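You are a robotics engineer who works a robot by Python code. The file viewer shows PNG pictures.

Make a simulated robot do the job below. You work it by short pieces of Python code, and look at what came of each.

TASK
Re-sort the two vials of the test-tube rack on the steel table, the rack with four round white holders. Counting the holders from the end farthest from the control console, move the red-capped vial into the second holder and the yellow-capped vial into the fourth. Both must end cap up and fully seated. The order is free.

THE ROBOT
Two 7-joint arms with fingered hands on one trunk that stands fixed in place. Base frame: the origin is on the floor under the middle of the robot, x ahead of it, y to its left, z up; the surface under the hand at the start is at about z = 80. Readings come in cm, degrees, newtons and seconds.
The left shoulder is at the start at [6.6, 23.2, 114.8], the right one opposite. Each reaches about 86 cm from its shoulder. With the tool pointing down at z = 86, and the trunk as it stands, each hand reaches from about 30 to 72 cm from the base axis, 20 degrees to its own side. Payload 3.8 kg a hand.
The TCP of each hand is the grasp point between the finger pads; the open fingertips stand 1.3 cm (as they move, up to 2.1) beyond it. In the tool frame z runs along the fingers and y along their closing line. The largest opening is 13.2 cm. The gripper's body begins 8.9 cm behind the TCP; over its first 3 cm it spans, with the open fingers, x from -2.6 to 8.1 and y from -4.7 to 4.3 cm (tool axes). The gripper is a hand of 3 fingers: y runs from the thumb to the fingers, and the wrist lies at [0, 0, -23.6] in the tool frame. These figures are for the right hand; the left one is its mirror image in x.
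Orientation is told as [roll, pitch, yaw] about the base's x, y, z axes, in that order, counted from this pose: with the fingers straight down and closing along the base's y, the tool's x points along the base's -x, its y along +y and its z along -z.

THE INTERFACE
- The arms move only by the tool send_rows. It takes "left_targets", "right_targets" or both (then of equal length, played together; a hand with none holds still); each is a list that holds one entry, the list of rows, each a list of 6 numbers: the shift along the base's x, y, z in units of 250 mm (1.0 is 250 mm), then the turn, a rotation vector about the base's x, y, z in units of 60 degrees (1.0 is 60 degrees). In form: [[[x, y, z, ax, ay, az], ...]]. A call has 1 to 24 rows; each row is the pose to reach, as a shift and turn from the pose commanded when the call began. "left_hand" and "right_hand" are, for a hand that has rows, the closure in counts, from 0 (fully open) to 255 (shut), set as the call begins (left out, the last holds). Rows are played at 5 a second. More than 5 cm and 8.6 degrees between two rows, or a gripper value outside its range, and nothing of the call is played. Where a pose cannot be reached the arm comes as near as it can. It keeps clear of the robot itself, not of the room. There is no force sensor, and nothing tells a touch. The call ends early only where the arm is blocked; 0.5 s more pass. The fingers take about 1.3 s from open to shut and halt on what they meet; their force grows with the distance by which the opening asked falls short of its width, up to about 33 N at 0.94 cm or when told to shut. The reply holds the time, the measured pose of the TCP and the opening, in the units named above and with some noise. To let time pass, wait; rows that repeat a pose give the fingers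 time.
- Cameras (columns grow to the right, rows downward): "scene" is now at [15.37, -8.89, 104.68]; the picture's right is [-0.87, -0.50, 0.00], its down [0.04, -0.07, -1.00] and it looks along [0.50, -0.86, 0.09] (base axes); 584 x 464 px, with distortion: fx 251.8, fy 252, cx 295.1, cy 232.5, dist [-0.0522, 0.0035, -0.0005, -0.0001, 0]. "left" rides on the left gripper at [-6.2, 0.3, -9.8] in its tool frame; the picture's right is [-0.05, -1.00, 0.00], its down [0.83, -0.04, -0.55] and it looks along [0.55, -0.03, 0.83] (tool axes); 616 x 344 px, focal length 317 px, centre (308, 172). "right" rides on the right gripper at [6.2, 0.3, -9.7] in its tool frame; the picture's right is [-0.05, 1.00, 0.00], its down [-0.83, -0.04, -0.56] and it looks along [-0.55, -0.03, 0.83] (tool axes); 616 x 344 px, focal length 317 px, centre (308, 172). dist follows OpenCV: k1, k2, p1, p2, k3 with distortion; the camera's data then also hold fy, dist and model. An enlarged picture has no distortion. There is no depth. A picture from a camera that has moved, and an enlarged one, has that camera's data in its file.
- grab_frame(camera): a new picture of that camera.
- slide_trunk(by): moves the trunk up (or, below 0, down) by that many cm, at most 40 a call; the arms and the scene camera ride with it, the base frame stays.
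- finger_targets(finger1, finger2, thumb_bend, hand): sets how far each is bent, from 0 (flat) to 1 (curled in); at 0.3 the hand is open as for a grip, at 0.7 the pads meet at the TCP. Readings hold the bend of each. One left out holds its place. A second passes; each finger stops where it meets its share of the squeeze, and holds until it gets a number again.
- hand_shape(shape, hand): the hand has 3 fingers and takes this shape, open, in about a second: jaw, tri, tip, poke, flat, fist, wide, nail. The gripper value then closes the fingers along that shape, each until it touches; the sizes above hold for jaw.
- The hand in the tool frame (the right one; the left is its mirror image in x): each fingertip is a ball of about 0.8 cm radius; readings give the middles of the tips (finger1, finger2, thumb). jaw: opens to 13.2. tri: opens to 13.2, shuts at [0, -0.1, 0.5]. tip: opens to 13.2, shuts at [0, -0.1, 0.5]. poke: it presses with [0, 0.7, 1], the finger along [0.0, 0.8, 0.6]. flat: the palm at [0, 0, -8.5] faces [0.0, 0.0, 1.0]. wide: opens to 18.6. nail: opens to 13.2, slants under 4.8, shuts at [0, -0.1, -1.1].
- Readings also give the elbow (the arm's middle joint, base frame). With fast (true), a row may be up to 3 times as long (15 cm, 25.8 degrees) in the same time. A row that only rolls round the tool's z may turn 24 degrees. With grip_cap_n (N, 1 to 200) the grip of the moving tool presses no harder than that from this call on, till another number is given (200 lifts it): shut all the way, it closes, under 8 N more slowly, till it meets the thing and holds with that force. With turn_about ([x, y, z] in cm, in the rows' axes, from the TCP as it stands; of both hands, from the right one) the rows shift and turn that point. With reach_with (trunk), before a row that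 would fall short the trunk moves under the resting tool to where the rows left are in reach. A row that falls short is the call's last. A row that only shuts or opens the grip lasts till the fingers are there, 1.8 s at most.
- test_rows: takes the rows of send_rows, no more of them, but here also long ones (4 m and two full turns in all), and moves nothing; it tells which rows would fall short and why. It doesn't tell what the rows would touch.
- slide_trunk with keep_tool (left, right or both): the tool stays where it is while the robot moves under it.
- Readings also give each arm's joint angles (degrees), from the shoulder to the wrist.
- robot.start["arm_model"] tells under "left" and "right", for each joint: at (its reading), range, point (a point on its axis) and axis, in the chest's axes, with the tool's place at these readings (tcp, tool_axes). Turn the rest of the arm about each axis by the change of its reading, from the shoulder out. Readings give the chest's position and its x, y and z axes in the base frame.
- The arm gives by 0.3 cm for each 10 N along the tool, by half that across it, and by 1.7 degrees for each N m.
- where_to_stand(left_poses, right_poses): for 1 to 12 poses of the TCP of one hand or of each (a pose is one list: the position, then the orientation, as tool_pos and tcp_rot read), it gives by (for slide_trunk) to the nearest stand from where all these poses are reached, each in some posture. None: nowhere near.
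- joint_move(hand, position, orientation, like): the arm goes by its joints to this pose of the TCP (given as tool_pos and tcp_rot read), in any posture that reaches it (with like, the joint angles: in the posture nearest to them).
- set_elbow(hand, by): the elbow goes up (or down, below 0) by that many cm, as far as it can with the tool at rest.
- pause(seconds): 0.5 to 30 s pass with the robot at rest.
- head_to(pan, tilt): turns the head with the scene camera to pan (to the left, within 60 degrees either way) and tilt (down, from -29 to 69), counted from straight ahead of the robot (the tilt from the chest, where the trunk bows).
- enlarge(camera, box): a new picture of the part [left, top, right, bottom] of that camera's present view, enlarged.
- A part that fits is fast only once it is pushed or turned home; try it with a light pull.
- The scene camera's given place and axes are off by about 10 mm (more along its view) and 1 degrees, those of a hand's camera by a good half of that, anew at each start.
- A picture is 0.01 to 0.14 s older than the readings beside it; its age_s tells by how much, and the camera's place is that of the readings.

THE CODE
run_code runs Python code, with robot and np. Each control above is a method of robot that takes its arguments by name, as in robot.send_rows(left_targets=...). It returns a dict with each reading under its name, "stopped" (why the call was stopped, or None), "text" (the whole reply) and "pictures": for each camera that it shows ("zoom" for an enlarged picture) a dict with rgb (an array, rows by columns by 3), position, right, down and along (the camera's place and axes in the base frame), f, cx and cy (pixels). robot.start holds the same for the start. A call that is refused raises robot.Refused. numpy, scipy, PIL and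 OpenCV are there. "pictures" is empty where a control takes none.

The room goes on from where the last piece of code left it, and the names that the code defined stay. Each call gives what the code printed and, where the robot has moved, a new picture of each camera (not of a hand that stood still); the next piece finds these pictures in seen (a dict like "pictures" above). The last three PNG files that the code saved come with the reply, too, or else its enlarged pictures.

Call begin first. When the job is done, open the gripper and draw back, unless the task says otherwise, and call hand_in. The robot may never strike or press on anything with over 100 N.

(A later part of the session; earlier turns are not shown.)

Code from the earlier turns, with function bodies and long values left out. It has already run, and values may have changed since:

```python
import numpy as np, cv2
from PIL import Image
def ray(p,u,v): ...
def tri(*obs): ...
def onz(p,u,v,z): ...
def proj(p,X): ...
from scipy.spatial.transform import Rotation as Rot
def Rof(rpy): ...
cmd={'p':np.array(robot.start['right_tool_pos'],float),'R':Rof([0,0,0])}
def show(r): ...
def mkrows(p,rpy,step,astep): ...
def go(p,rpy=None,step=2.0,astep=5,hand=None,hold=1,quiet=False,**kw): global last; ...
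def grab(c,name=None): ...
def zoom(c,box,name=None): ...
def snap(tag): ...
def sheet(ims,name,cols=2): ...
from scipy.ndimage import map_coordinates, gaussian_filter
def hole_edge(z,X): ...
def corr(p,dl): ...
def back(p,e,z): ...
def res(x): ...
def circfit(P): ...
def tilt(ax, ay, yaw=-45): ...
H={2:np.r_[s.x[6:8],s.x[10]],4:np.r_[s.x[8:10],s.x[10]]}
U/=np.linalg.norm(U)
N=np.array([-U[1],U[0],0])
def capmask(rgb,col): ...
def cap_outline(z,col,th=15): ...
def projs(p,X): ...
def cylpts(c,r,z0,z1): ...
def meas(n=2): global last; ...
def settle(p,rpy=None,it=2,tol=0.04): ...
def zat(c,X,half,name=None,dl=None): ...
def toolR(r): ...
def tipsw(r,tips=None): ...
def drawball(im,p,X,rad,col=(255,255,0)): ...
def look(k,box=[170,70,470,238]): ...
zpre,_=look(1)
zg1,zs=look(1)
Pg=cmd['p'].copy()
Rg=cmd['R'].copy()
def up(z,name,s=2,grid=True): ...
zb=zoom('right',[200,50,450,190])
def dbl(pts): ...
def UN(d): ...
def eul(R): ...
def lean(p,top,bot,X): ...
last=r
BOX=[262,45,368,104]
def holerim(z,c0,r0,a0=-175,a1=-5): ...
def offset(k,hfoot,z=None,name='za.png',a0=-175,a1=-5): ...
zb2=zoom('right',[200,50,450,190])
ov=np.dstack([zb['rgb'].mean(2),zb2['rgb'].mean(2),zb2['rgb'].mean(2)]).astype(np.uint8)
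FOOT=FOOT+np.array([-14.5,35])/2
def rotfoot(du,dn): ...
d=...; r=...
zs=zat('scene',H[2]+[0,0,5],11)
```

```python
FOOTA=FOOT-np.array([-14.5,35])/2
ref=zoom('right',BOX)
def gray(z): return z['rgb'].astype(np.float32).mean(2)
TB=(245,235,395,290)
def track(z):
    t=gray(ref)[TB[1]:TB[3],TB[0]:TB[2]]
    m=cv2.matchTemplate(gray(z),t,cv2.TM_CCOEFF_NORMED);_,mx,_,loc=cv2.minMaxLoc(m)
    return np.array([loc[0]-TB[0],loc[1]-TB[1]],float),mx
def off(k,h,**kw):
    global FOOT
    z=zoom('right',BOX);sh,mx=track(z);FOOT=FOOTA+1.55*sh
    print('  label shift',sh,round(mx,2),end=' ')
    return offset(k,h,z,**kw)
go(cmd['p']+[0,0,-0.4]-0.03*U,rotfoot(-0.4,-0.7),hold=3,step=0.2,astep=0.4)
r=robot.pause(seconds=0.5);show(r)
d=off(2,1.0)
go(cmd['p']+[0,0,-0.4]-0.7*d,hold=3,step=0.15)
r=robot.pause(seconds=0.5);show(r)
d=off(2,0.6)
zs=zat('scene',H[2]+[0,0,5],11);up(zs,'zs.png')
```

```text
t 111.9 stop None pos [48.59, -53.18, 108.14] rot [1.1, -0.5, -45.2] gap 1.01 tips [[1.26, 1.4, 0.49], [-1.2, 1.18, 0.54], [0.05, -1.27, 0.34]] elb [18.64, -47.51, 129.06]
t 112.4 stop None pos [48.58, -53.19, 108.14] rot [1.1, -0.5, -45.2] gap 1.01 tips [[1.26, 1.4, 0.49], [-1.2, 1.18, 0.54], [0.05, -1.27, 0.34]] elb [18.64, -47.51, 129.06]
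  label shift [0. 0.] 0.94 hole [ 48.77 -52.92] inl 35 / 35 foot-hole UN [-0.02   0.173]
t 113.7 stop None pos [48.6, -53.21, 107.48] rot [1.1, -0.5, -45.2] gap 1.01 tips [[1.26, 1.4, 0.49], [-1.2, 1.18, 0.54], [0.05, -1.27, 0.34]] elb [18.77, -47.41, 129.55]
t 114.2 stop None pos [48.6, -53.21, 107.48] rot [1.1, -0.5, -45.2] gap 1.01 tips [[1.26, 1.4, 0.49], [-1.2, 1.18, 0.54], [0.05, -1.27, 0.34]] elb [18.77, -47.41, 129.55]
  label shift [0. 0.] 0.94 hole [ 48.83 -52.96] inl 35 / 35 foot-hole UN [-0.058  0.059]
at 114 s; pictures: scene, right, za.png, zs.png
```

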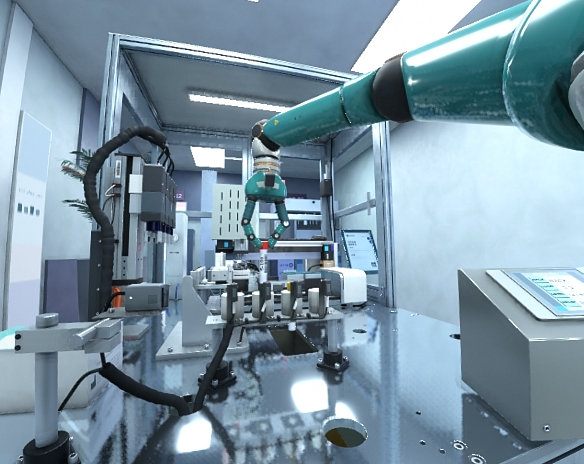

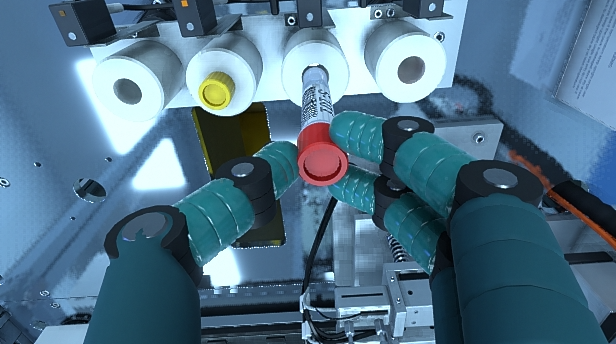

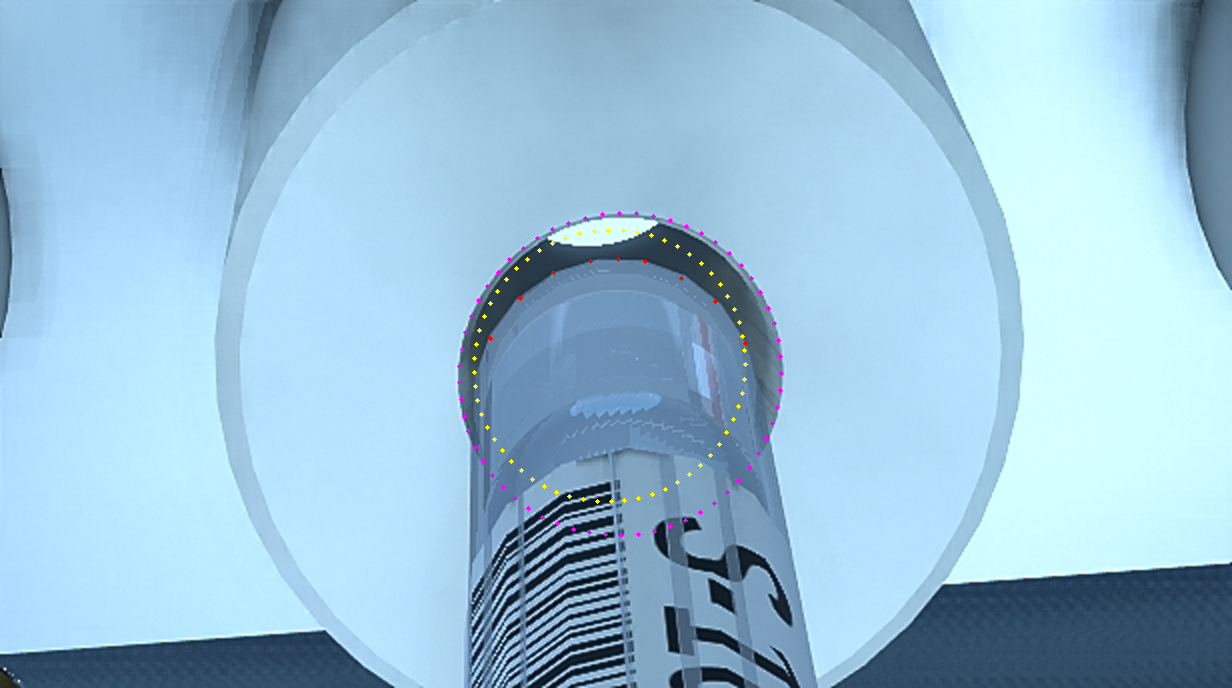

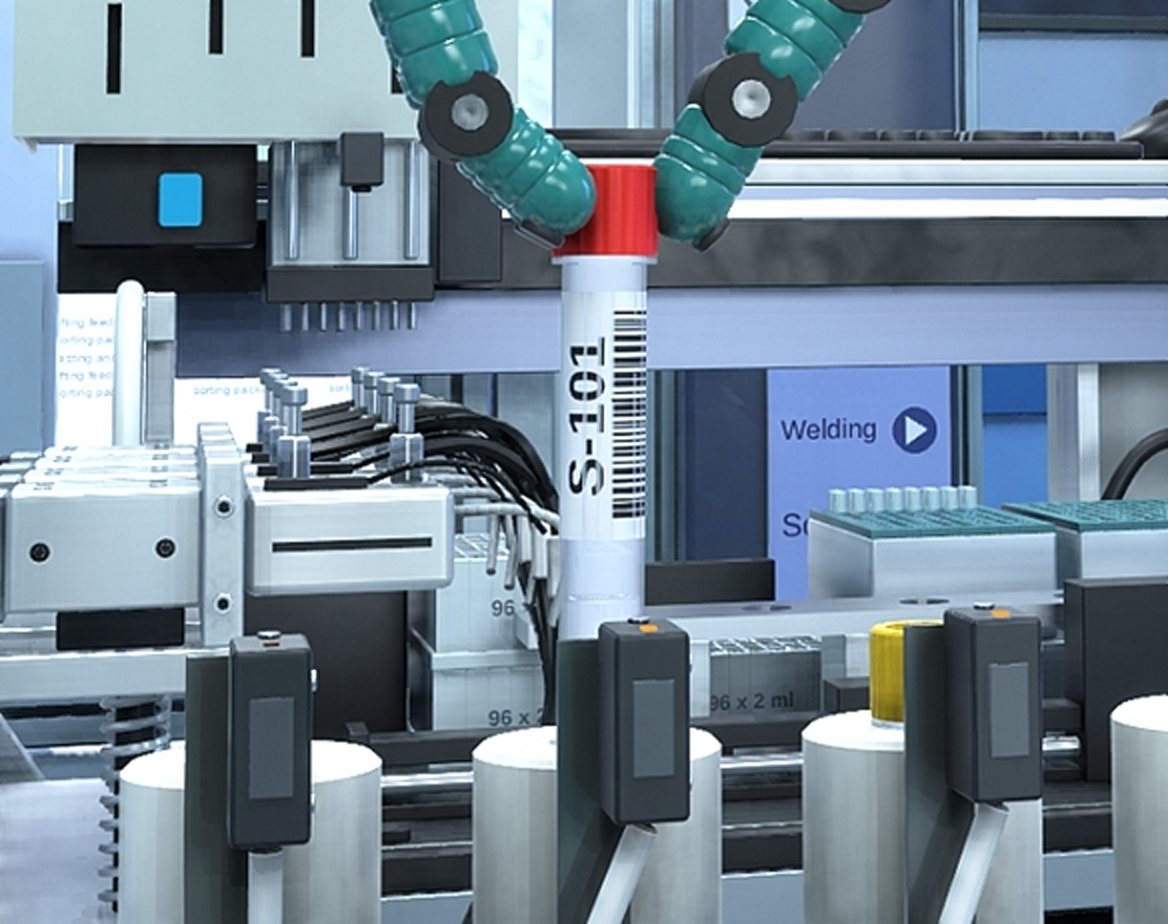

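```python
go(cmd['p']+[0,0,-0.35]+0.06*U-0.03*N,hold=3,step=0.12)
r=robot.pause(seconds=0.5);show(r)
d=off(2,0.25,name='z1.png')
if np.linalg.norm(d)<0.11:
    go(cmd['p']+[0,0,-0.55]-0.4*d,hold=3,step=0.1)
    r=robot.pause(seconds=0.5);show(r)
    d=off(2,-0.3)
zs=zat('scene',H[2]+[0,0,5],11);up(zs,'zs.png')
```

```text
t 115.5 stop None pos [48.75, -53.31, 107.17] rot [1.1, -0.5, -45.2] gap 1.01 tips [[1.26, 1.4, 0.49], [-1.2, 1.18, 0.54], [0.05, -1.27, 0.34]] elb [19.23, -47.54, 129.14]
t 116.0 stop None pos [48.75, -53.31, 107.18] rot [1.1, -0.5, -45.2] gap 1.01 tips [[1.26, 1.4, 0.49], [-1.2, 1.18, 0.54], [0.05, -1.27, 0.34]] elb [19.23, -47.54, 129.14]
  label shift [0. 0.] 0.95 hole [ 48.66 -53.1 ] inl 35 / 35 foot-hole UN [ 0.014 -0.061]
t 117.9 stop None pos [48.79, -53.19, 106.65] rot [1.1, -0.5, -45.2] gap 1.0 tips [[1.26, 1.4, 0.49], [-1.2, 1.18, 0.54], [0.05, -1.27, 0.34]] elb [18.86, -47.54, 129.16]
t 118.4 stop None pos [48.8, -53.19, 106.65] rot [1.1, -0.5, -45.2] gap 1.0 tips [[1.26, 1.4, 0.49], [-1.2, 1.18, 0.54], [0.05, -1.27, 0.34]] elb [18.86, -47.54, 129.16]
  label shift [-1.  4.] 0.9 hole [ 48.9  -53.11] inl 34 / 35 foot-hole UN [ 0.067 -0.06 ]
at 118 s; pictures: scene, right, z1.png, za.png, zs.png
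```

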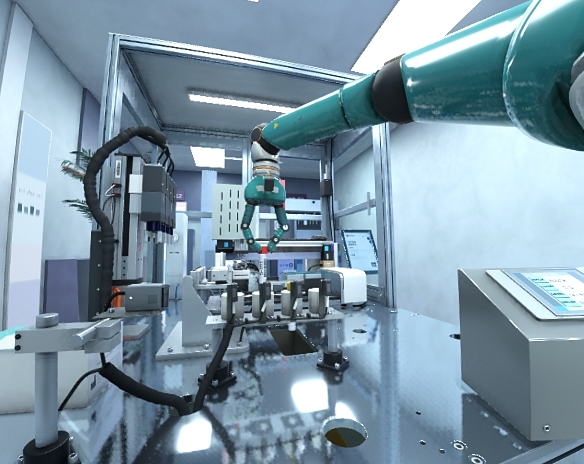

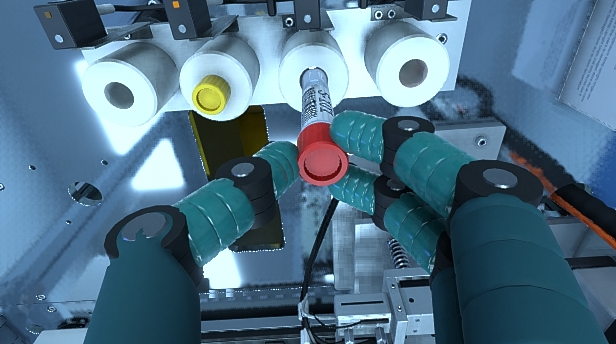

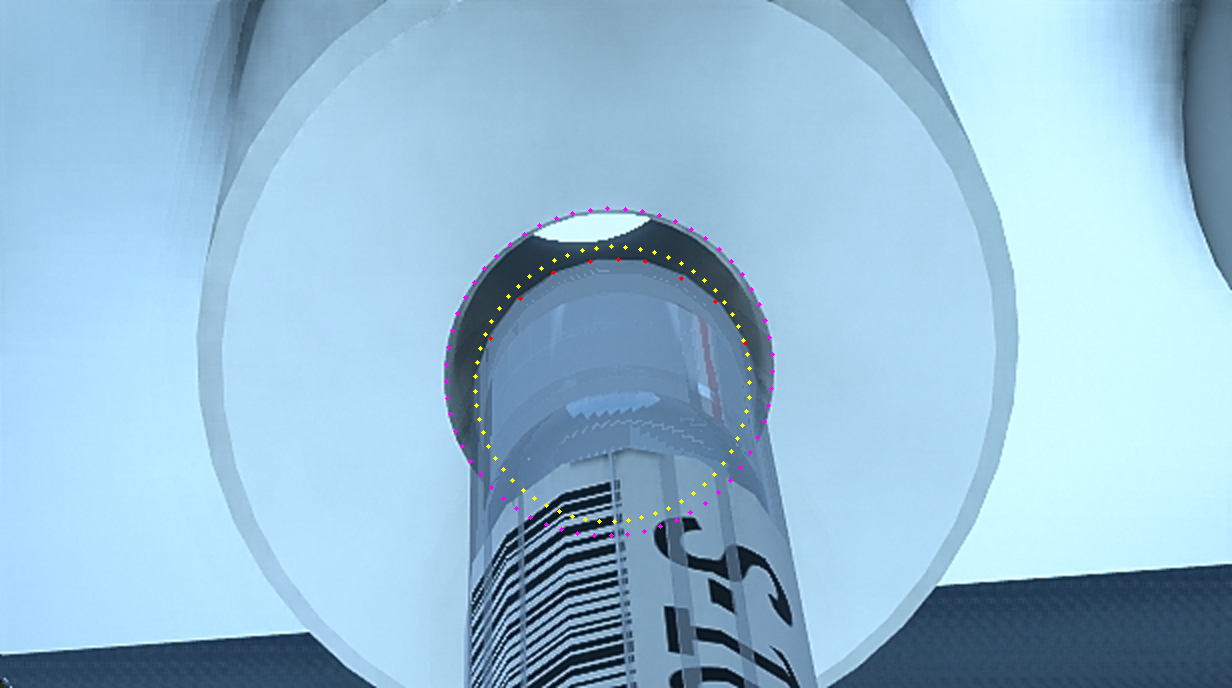

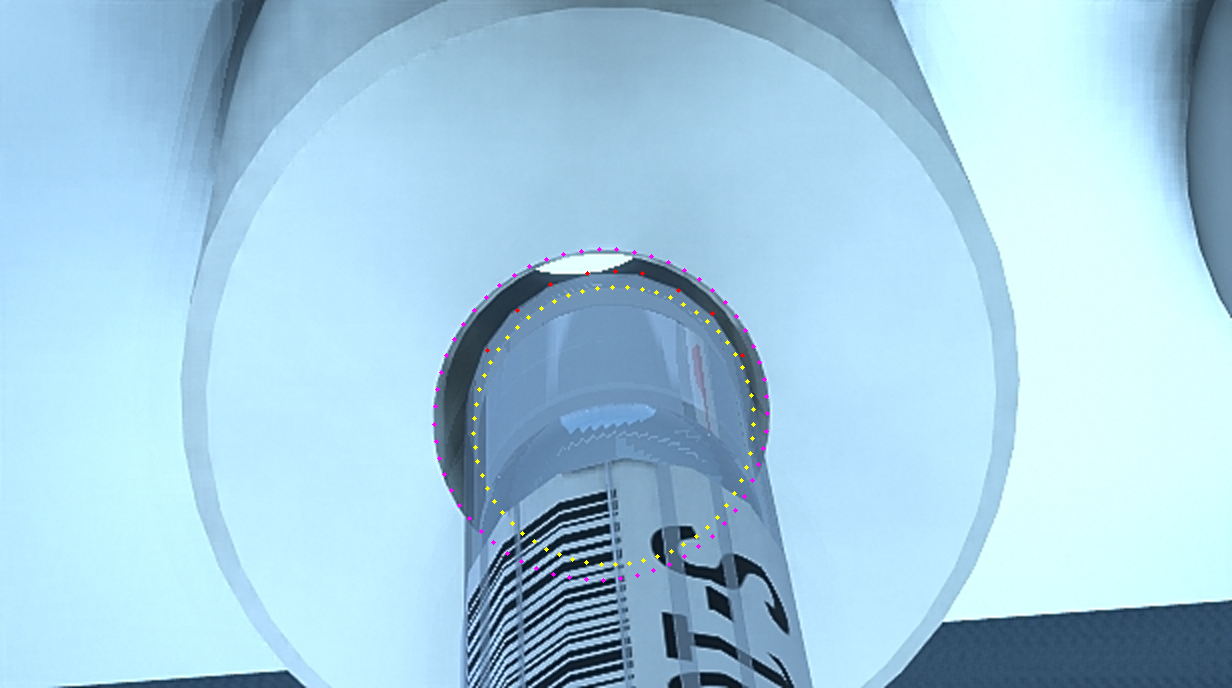

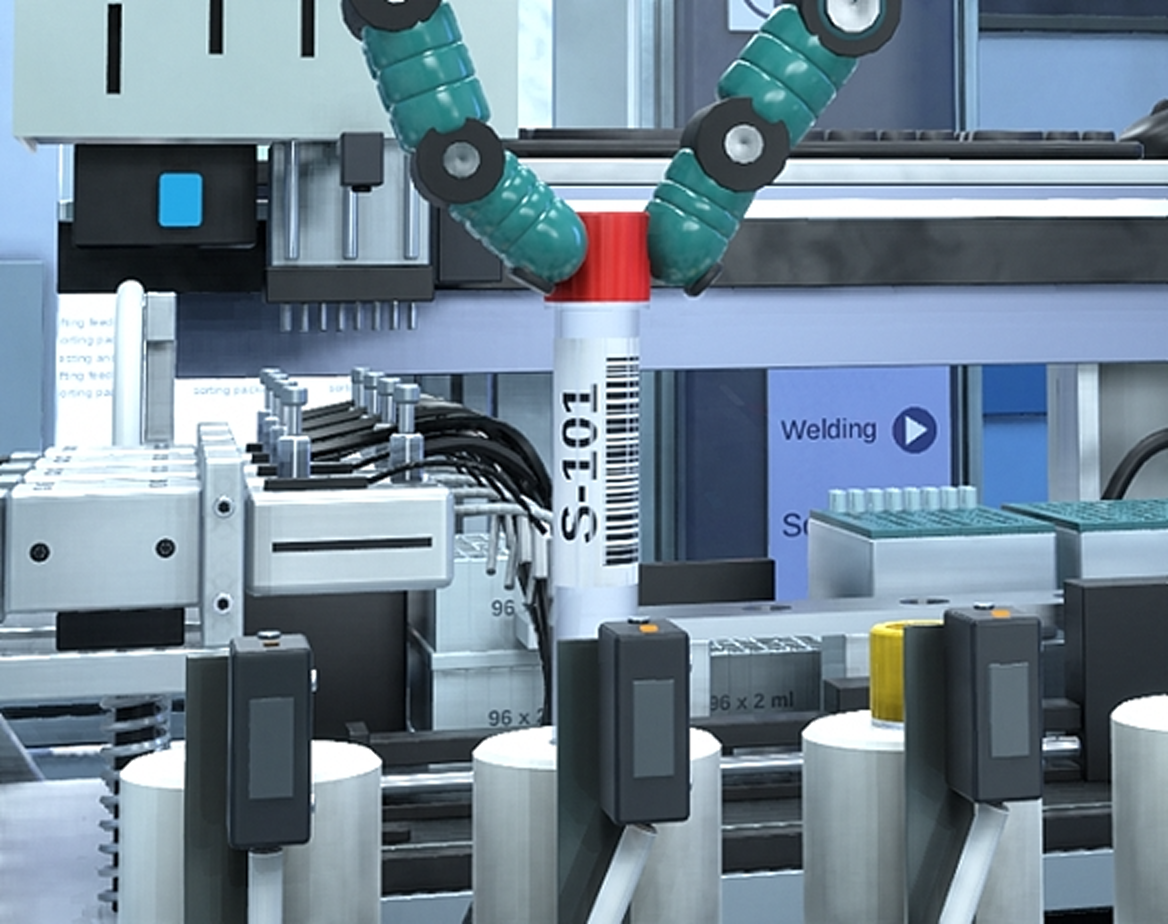

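```python
CB=[240,90,400,200]
def capstate(col):
    z=zoom('right',CB);c=cap_outline(z,col,th=30)
    return np.array([c[:,0].min(),c[:,0].max(),c[:,1].min(),c[:,1].max()]),z
c0,_=capstate('r');print(c0)
ims=[]
for dz in (0.8,1.2,1.5,1.5,1.5):
    go(cmd['p']+[0,0,-dz]+(-0.03*U+0.03*N if dz==0.8 else 0),hold=2,step=0.2,quiet=True)
    show(last)
    c,z=capstate('r');print(c-c0);ims.append(zoom('right',[220,40,420,200])['rgb'])
    if abs(c[3]-c0[3])>7 or last['stopped']: print('cap moved');break
sheet(ims,'s.png')
zs=zat('scene',H[2]+[0,0,-1],11);up(zs,'zs.png')
```

```text
[237. 398. 101. 298.]
t 119.9 stop None pos [48.66, -53.27, 105.74] rot [1.1, -0.5, -45.2] gap 1.0 tips [[1.26, 1.4, 0.49], [-1.2, 1.18, 0.54], [0.05, -1.27, 0.34]] elb [18.74, -47.58, 128.62]
[0. 0. 0. 1.]
t 121.9 stop None pos [48.69, -53.24, 104.69] rot [1.1, -0.5, -45.2] gap 1.0 tips [[1.26, 1.4, 0.49], [-1.2, 1.18, 0.54], [0.05, -1.27, 0.34]] elb [18.9, -48.25, 128.25]
[0. 0. 0. 0.]
t 124.0 stop None pos [48.73, -53.32, 103.18] rot [1.1, -0.5, -45.2] gap 1.0 tips [[1.26, 1.4, 0.49], [-1.2, 1.18, 0.54], [0.05, -1.27, 0.34]] elb [18.93, -48.41, 127.96]
[0. 0. 0. 0.]
t 126.1 stop None pos [48.74, -53.26, 101.8] rot [1.1, -0.5, -45.2] gap 1.0 tips [[1.26, 1.4, 0.49], [-1.2, 1.18, 0.54], [0.05, -1.27, 0.34]] elb [18.75, -48.79, 127.64]
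[0. 0. 0. 0.]
t 128.2 stop None pos [48.62, -53.24, 100.04] rot [1.1, -0.5, -45.2] gap 1.0 tips [[1.26, 1.4, 0.49], [-1.2, 1.18, 0.54], [0.05, -1.27, 0.34]] elb [18.79, -48.79, 127.51]
[0. 0. 1. 0.]
at 128 s; pictures: scene, right, s.png, zs.png
```

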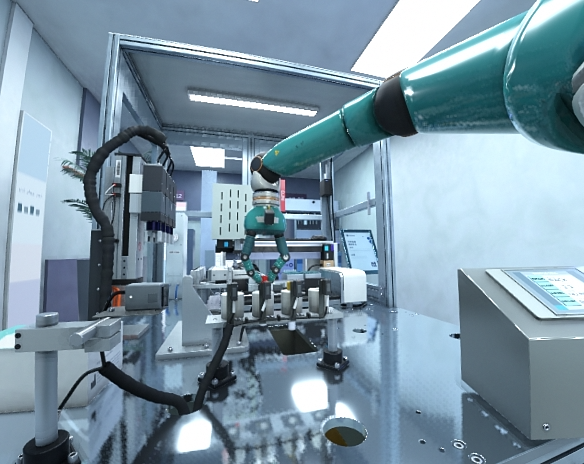

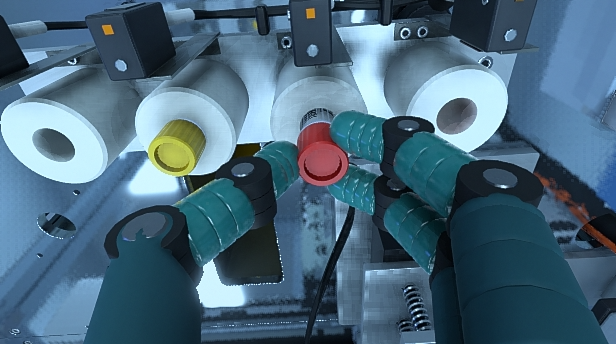

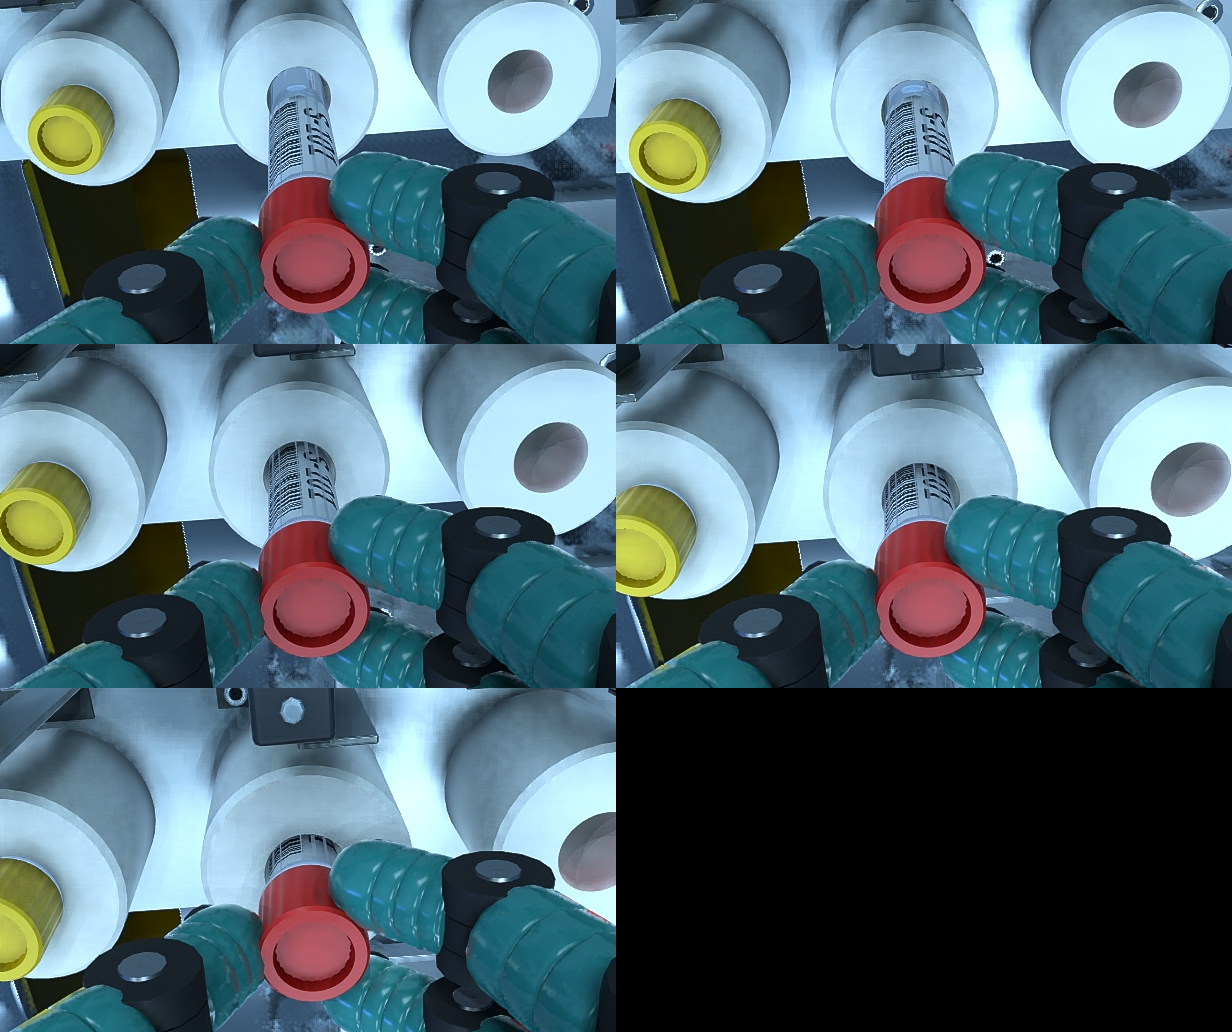

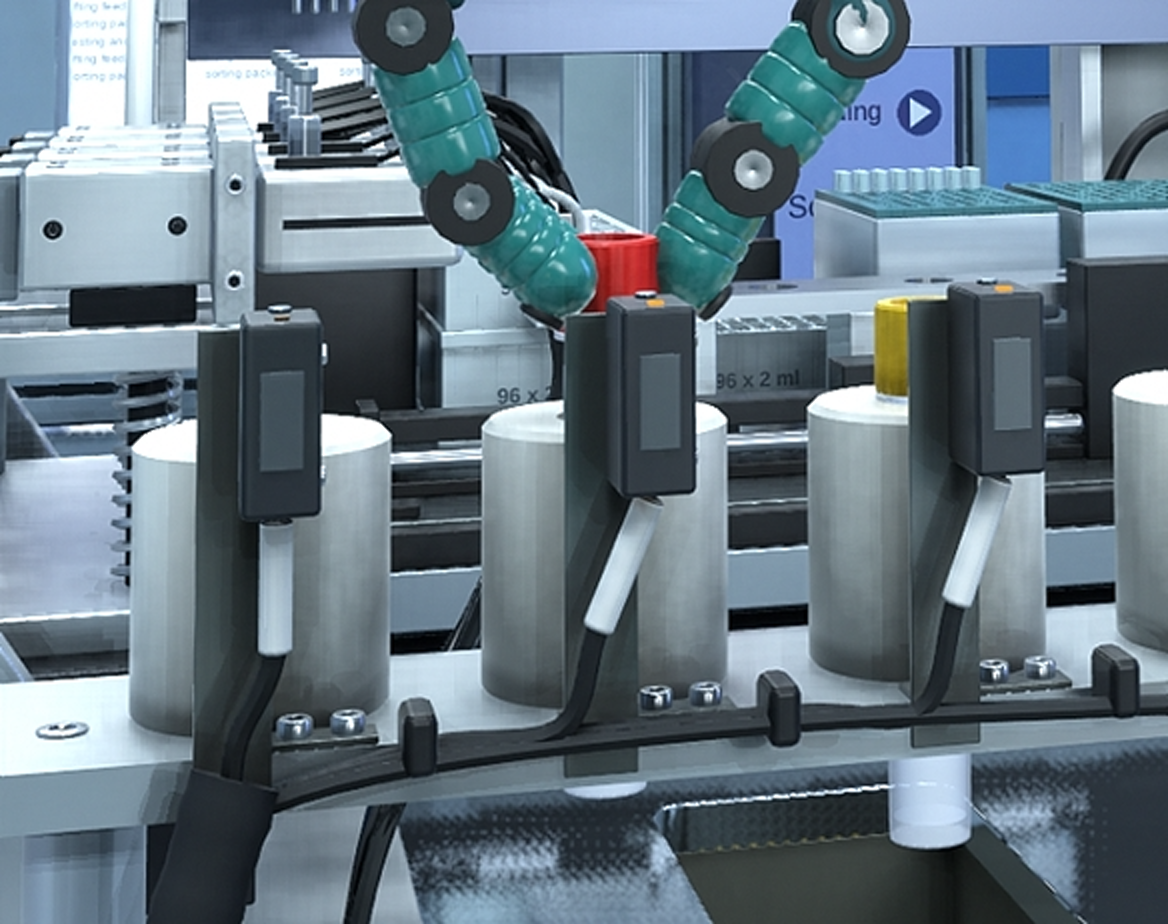

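```python
print(cmd['p'])
go([cmd['p'][0],cmd['p'][1],98.75],hold=3,step=0.15)
c,z=capstate('r');print(c-c0)
zs=zat('scene',H[2]+[0,0,-1],11);up(zs,'z1.png',1.5)
go(cmd['p'],hand=215,hold=3)
go(cmd['p'],hand=185,hold=3)
zr=zoom('right',[170,70,470,238]);up(zr,'zr.png',1.5)
go(cmd['p']+[0,0,4],step=0.5)
zs=zat('scene',H[2]+[0,0,-2],11);up(zs,'zs.png')
```

```text
[ 48.75583561 -53.27715526 100.25      ]
t 130.9 stop None pos [48.68, -53.27, 98.82] rot [1.1, -0.5, -45.2] gap 1.0 tips [[1.26, 1.4, 0.49], [-1.2, 1.18, 0.54], [0.05, -1.27, 0.34]] elb [18.98, -48.28, 127.06]
[0. 0. 1. 0.]
t 132.7 stop None pos [48.68, -53.27, 98.83] rot [1.1, -0.5, -45.2] gap 1.93 tips [[1.15, 1.73, 0.51], [-1.16, 1.76, 0.55], [0.01, -1.85, 0.37]] elb [18.98, -48.28, 127.06]
t 134.1 stop None pos [48.68, -53.27, 98.83] rot [1.1, -0.5, -45.2] gap 3.49 tips [[1.19, 2.56, 0.54], [-1.18, 2.61, 0.5], [0.0, -2.7, 0.4]] elb [18.98, -48.28, 127.06]
t 136.0 stop None pos [48.72, -53.31, 102.67] rot [1.1, -0.5, -45.2] gap 3.49 tips [[1.19, 2.56, 0.54], [-1.18, 2.61, 0.5], [0.0, -2.7, 0.4]] elb [18.91, -48.54, 128.11]
at 136 s; pictures: scene, right, z1.png, zr.png, zs.png
```

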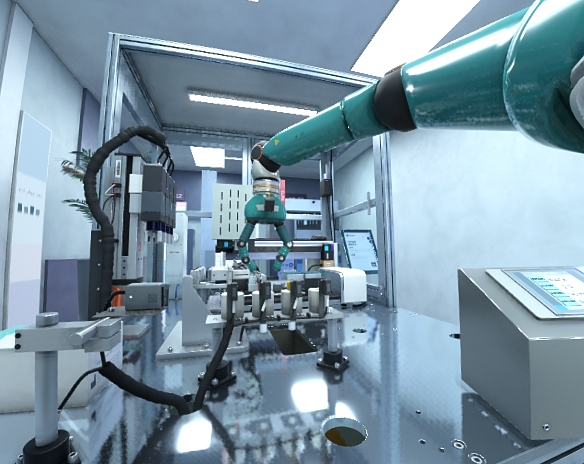

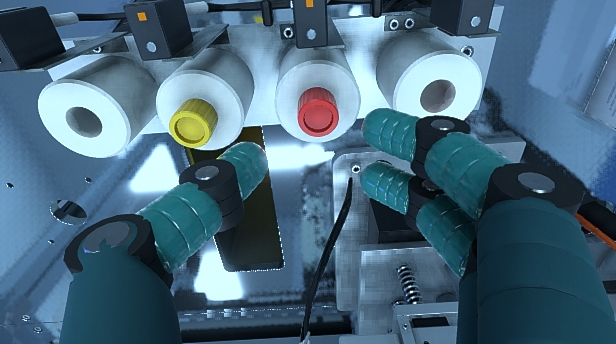

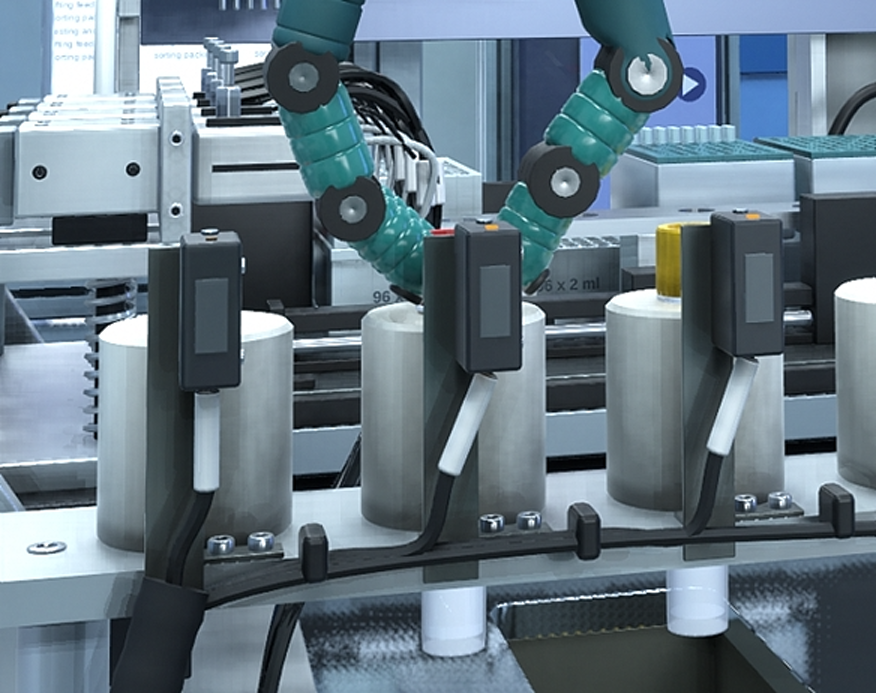

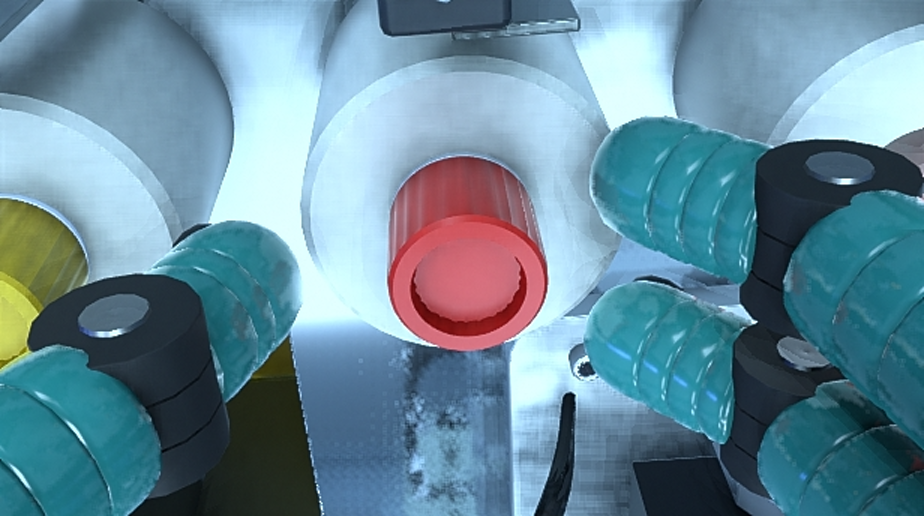

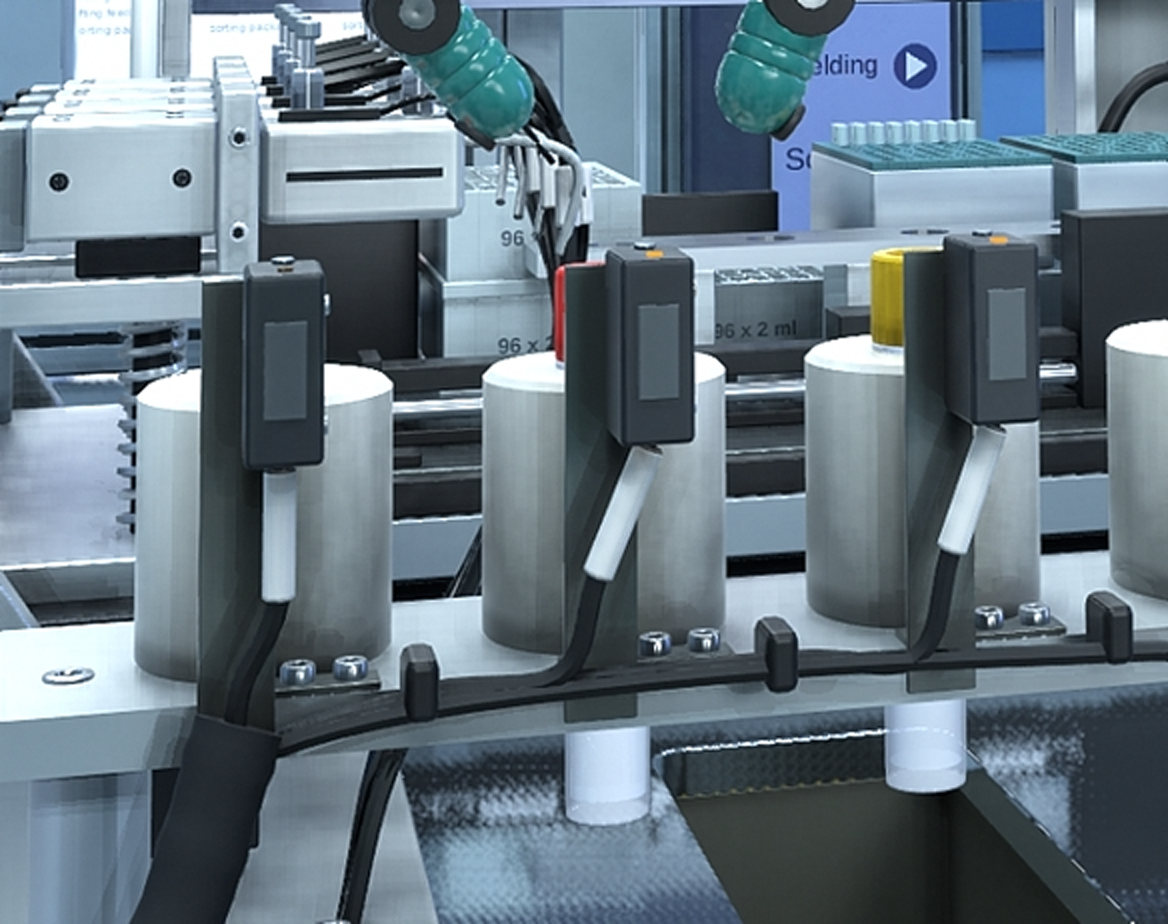

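```python
T3=Pg+(H[3]-H[1])-0.1*U
for zz in (103,98.75,112):
    rows,_=mkrows([T3[0]+H[4][0]-H[3][0],T3[1]+H[4][1]-H[3][1],zz],eul(Rg),2,5);print(robot.test_rows(right_targets=[rows])['text'][:200])
go([T3[0],T3[1],102.75],eul(Rg),step=1.0)
go([T3[0],T3[1],100.3],step=0.5)
r=robot.pause(seconds=0.5);show(r);last=r
z,zs=look(3)
```

```text
every row is in reach
right fingertips at the last pose, as now bent (base frame): [[40.7, -59.3, 102.3], [42.4, -61.1, 102.4], [37.8, -63.9, 102.5]]
every row is in reach
right fingertips at the last pose, as now bent (base frame): [[40.7, -59.3, 98.0], [42.4, -61.1, 98.1], [37.8, -63.9, 98.3]]
every row is in reach
right fingertips at the last pose, as now bent (base frame): [[40.7, -59.3, 111.3], [42.4, -61.1, 111.4], [37.8, -63.9, 111.5]]
t 138.0 stop None pos [44.18, -57.56, 102.64] rot [-0.1, -0.2, -45.3] gap 3.5 tips [[1.19, 2.56, 0.54], [-1.18, 2.61, 0.5], [0.0, -2.7, 0.4]] elb [14.72, -51.18, 126.61]
t 139.5 stop None pos [44.1, -57.62, 100.23] rot [-0.1, -0.1, -45.3] gap 3.5 tips [[1.19, 2.56, 0.54], [-1.18, 2.61, 0.5], [0.0, -2.7, 0.4]] elb [14.84, -51.22, 125.69]
t 140.0 stop None pos [44.12, -57.63, 100.24] rot [-0.1, -0.2, -45.3] gap 3.5 tips [[1.19, 2.56, 0.54], [-1.18, 2.61, 0.5], [0.0, -2.7, 0.4]] elb [14.84, -51.22, 125.69]
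at 140 s; pictures: scene, right, zr.png, zs.png
```

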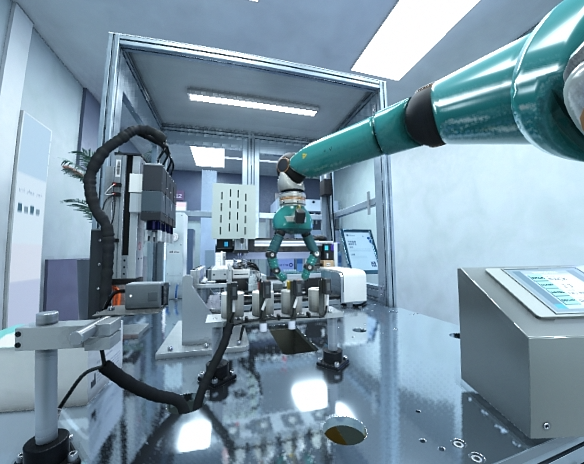

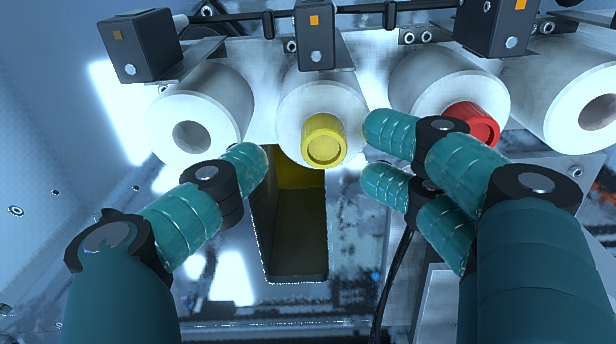

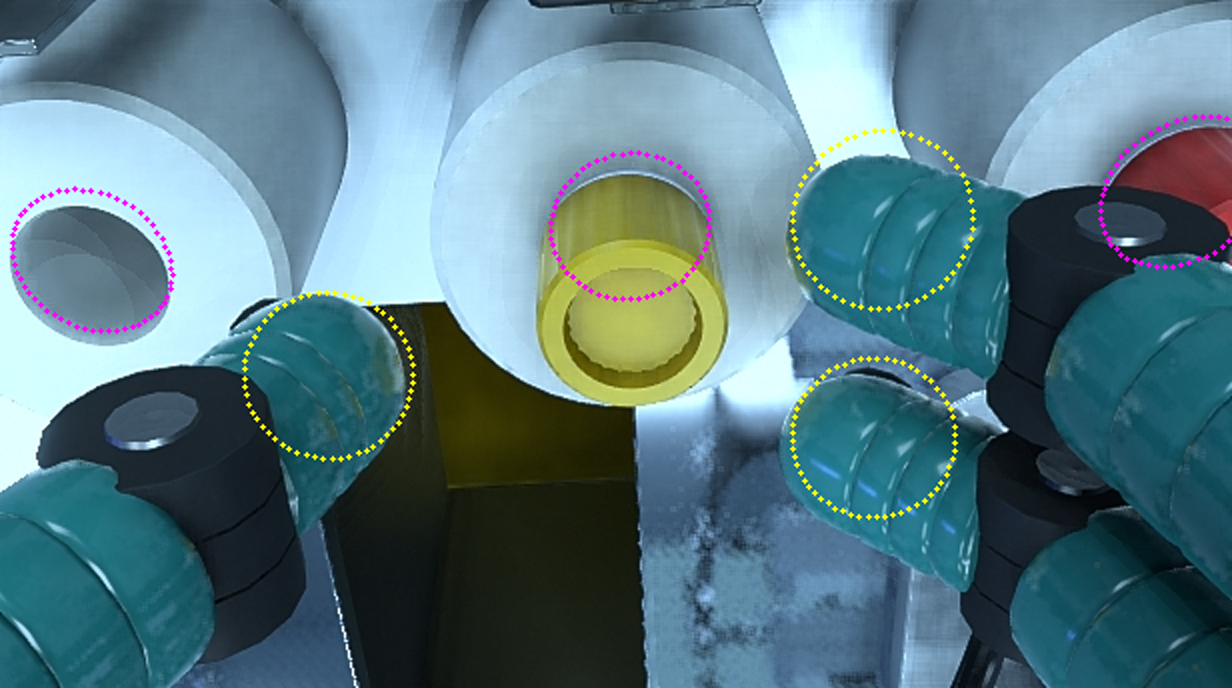

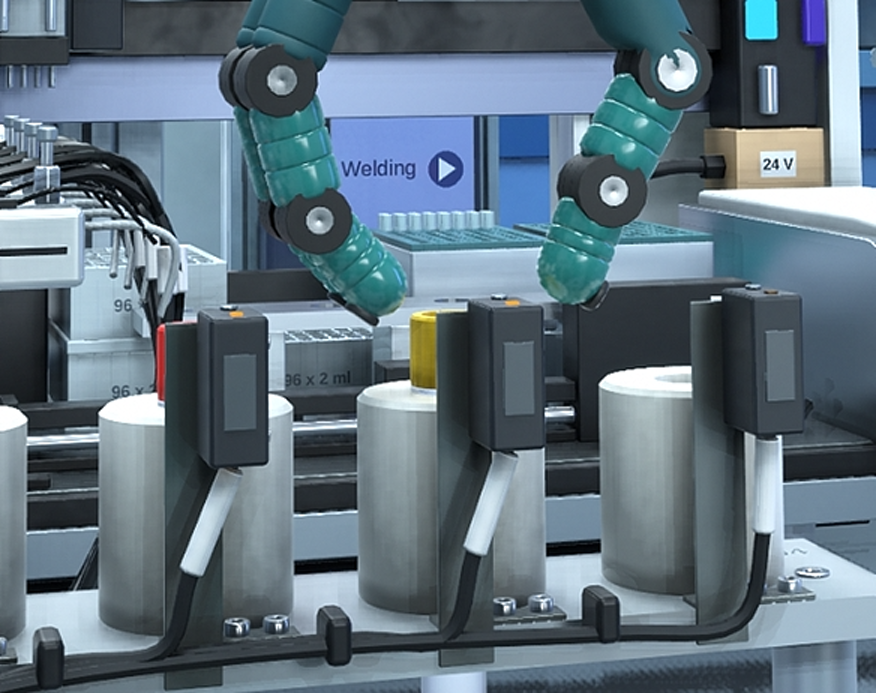

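```python
go([cmd['p'][0],cmd['p'][1],98.75],step=0.25,hand=195,hold=2)
r=robot.pause(seconds=0.5);show(r);last=r
z,zs=look(3)
def capbox(z,col,th=30):
    m=(gaussian_filter(capmask(z['rgb'],col),0.7)>th).astype(np.uint8)
    m[:,:240]=0;m[:,400:]=0;m[250:]=0
    cs,_=cv2.findContours(m,cv2.RETR_EXTERNAL,cv2.CHAIN_APPROX_NONE)
    c=max(cs,key=cv2.contourArea)[:,0,:];return np.array([c[:,0].min(),c[:,0].max(),c[:,1].min(),c[:,1].max()])
print(capbox(zpre,'r'),capbox(zg1,'r'),capbox(z,'y'))
```

```text
t 141.9 stop None pos [44.16, -57.54, 98.65] rot [-0.1, -0.2, -45.3] gap 3.07 tips [[1.22, 2.32, 0.5], [-1.25, 2.29, 0.56], [0.0, -2.35, 0.4]] elb [15.22, -51.32, 125.61]
t 142.4 stop None pos [44.17, -57.53, 98.67] rot [-0.1, -0.2, -45.3] gap 3.07 tips [[1.22, 2.32, 0.5], [-1.25, 2.29, 0.56], [0.0, -2.35, 0.4]] elb [15.22, -51.32, 125.61]
[256 362 108 235] [261 367 109 236] [240 372 116 249]
at 142 s; pictures: scene, right, zr.png, zs.png
```

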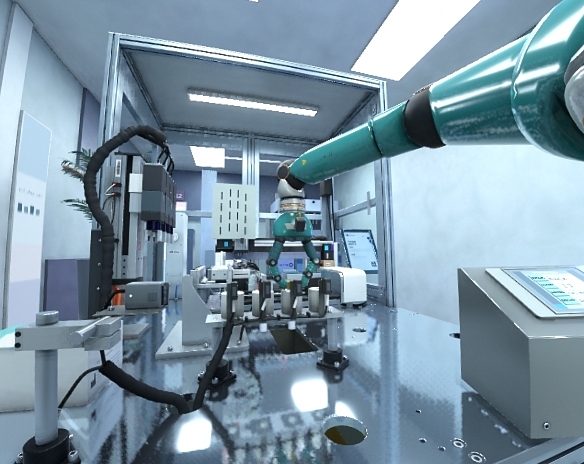

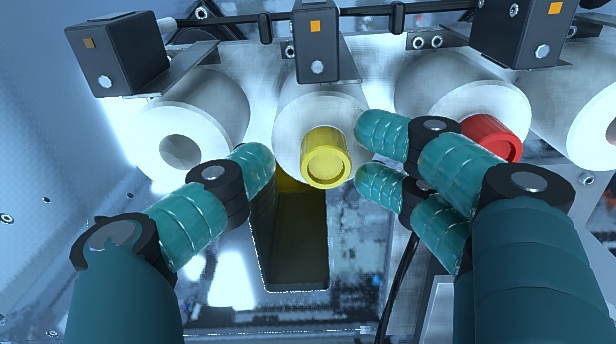

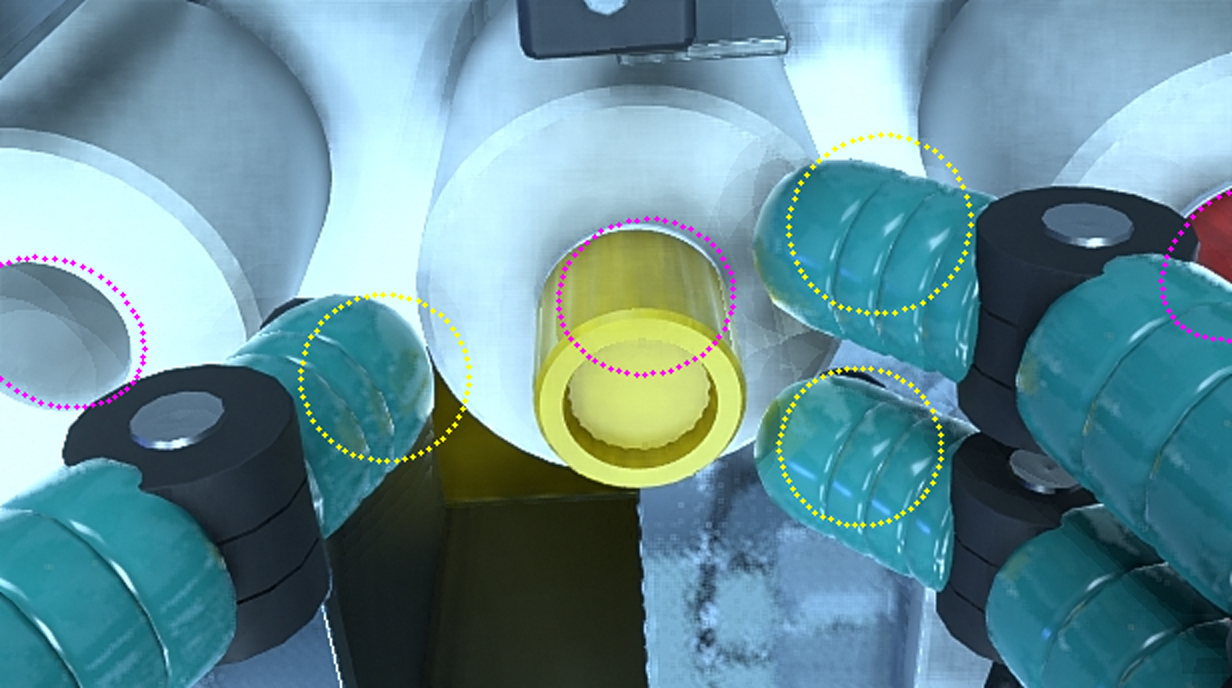

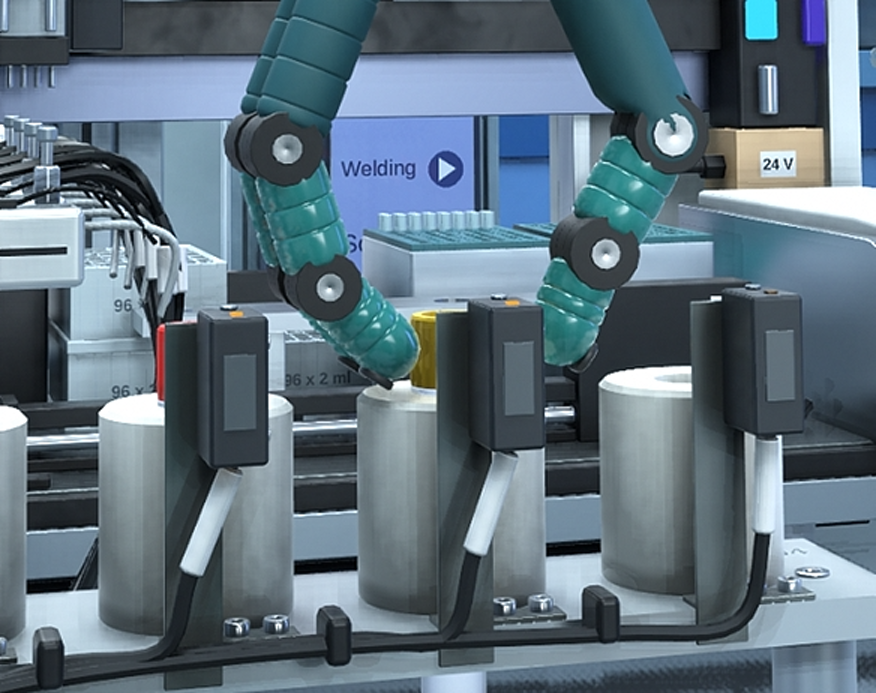

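```python
go(cmd['p']+0.07*U-0.11*N+[0,0,0.03],hold=3)
r=robot.pause(seconds=0.5);show(r);last=r
zpre3=zoom('right',[170,70,470,238])
r=go(cmd['p'],hand=255,grip_cap_n=7,hold=7)
r=robot.pause(seconds=1.0);show(r)
r=go(cmd['p'],hand=255,grip_cap_n=12,hold=3)
r=robot.pause(seconds=0.5);show(r);last=r
zg3=zoom('right',[170,70,470,238])
Pg3=cmd['p'].copy()
go(Pg3+[0,0,3],step=0.3)
r=robot.pause(seconds=0.5);show(r);last=r
zl3=zoom('right',[170,70,470,238])
sheet([zpre3['rgb'],zg3['rgb'],zl3['rgb'],zg1['rgb']],'s.png')
zs=zat('scene',H[3]+[0,0,0],11);up(zs,'zs.png',1.5)
```

```text
t 143.3 stop None pos [44.25, -57.72, 98.65] rot [-0.1, -0.2, -45.3] gap 3.07 tips [[1.22, 2.32, 0.5], [-1.25, 2.29, 0.56], [0.0, -2.35, 0.4]] elb [15.36, -51.31, 125.52]
t 143.8 stop None pos [44.25, -57.71, 98.65] rot [-0.1, -0.2, -45.3] gap 3.07 tips [[1.22, 2.32, 0.5], [-1.25, 2.29, 0.56], [0.0, -2.35, 0.4]] elb [15.27, -51.46, 125.58]
t 146.2 stop None pos [44.25, -57.7, 98.64] rot [0.0, -0.2, -45.3] gap 1.18 tips [[1.12, 1.35, 0.48], [-1.13, 1.32, 0.53], [0.01, -1.37, 0.42]] elb [15.27, -51.46, 125.58]
t 147.2 stop None pos [44.25, -57.7, 98.64] rot [-0.1, -0.2, -45.3] gap 1.18 tips [[1.12, 1.35, 0.48], [-1.13, 1.32, 0.53], [0.01, -1.37, 0.42]] elb [15.27, -51.46, 125.58]
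t 148.1 stop None pos [44.26, -57.7, 98.64] rot [0.0, -0.2, -45.3] gap 1.18 tips [[1.12, 1.35, 0.48], [-1.13, 1.32, 0.53], [0.01, -1.37, 0.42]] elb [15.27, -51.46, 125.58]
t 148.6 stop None pos [44.26, -57.7, 98.64] rot [0.0, -0.2, -45.3] gap 1.18 tips [[1.12, 1.35, 0.48], [-1.13, 1.32, 0.53], [0.01, -1.37, 0.42]] elb [15.27, -51.46, 125.58]
t 150.9 stop None pos [44.29, -57.63, 101.7] rot [-0.1, -0.2, -45.3] gap 1.16 tips [[1.14, 1.28, 0.51], [-1.17, 1.33, 0.5], [0.01, -1.37, 0.42]] elb [15.21, -51.25, 126.31]
t 151.4 stop None pos [44.3, -57.63, 101.7] rot [-0.1, -0.2, -45.3] gap 1.16 tips [[1.14, 1.28, 0.51], [-1.17, 1.33, 0.5], [0.01, -1.37, 0.42]] elb [14.92, -51.17, 126.08]
at 151 s; pictures: scene, right, s.png, zs.png
```

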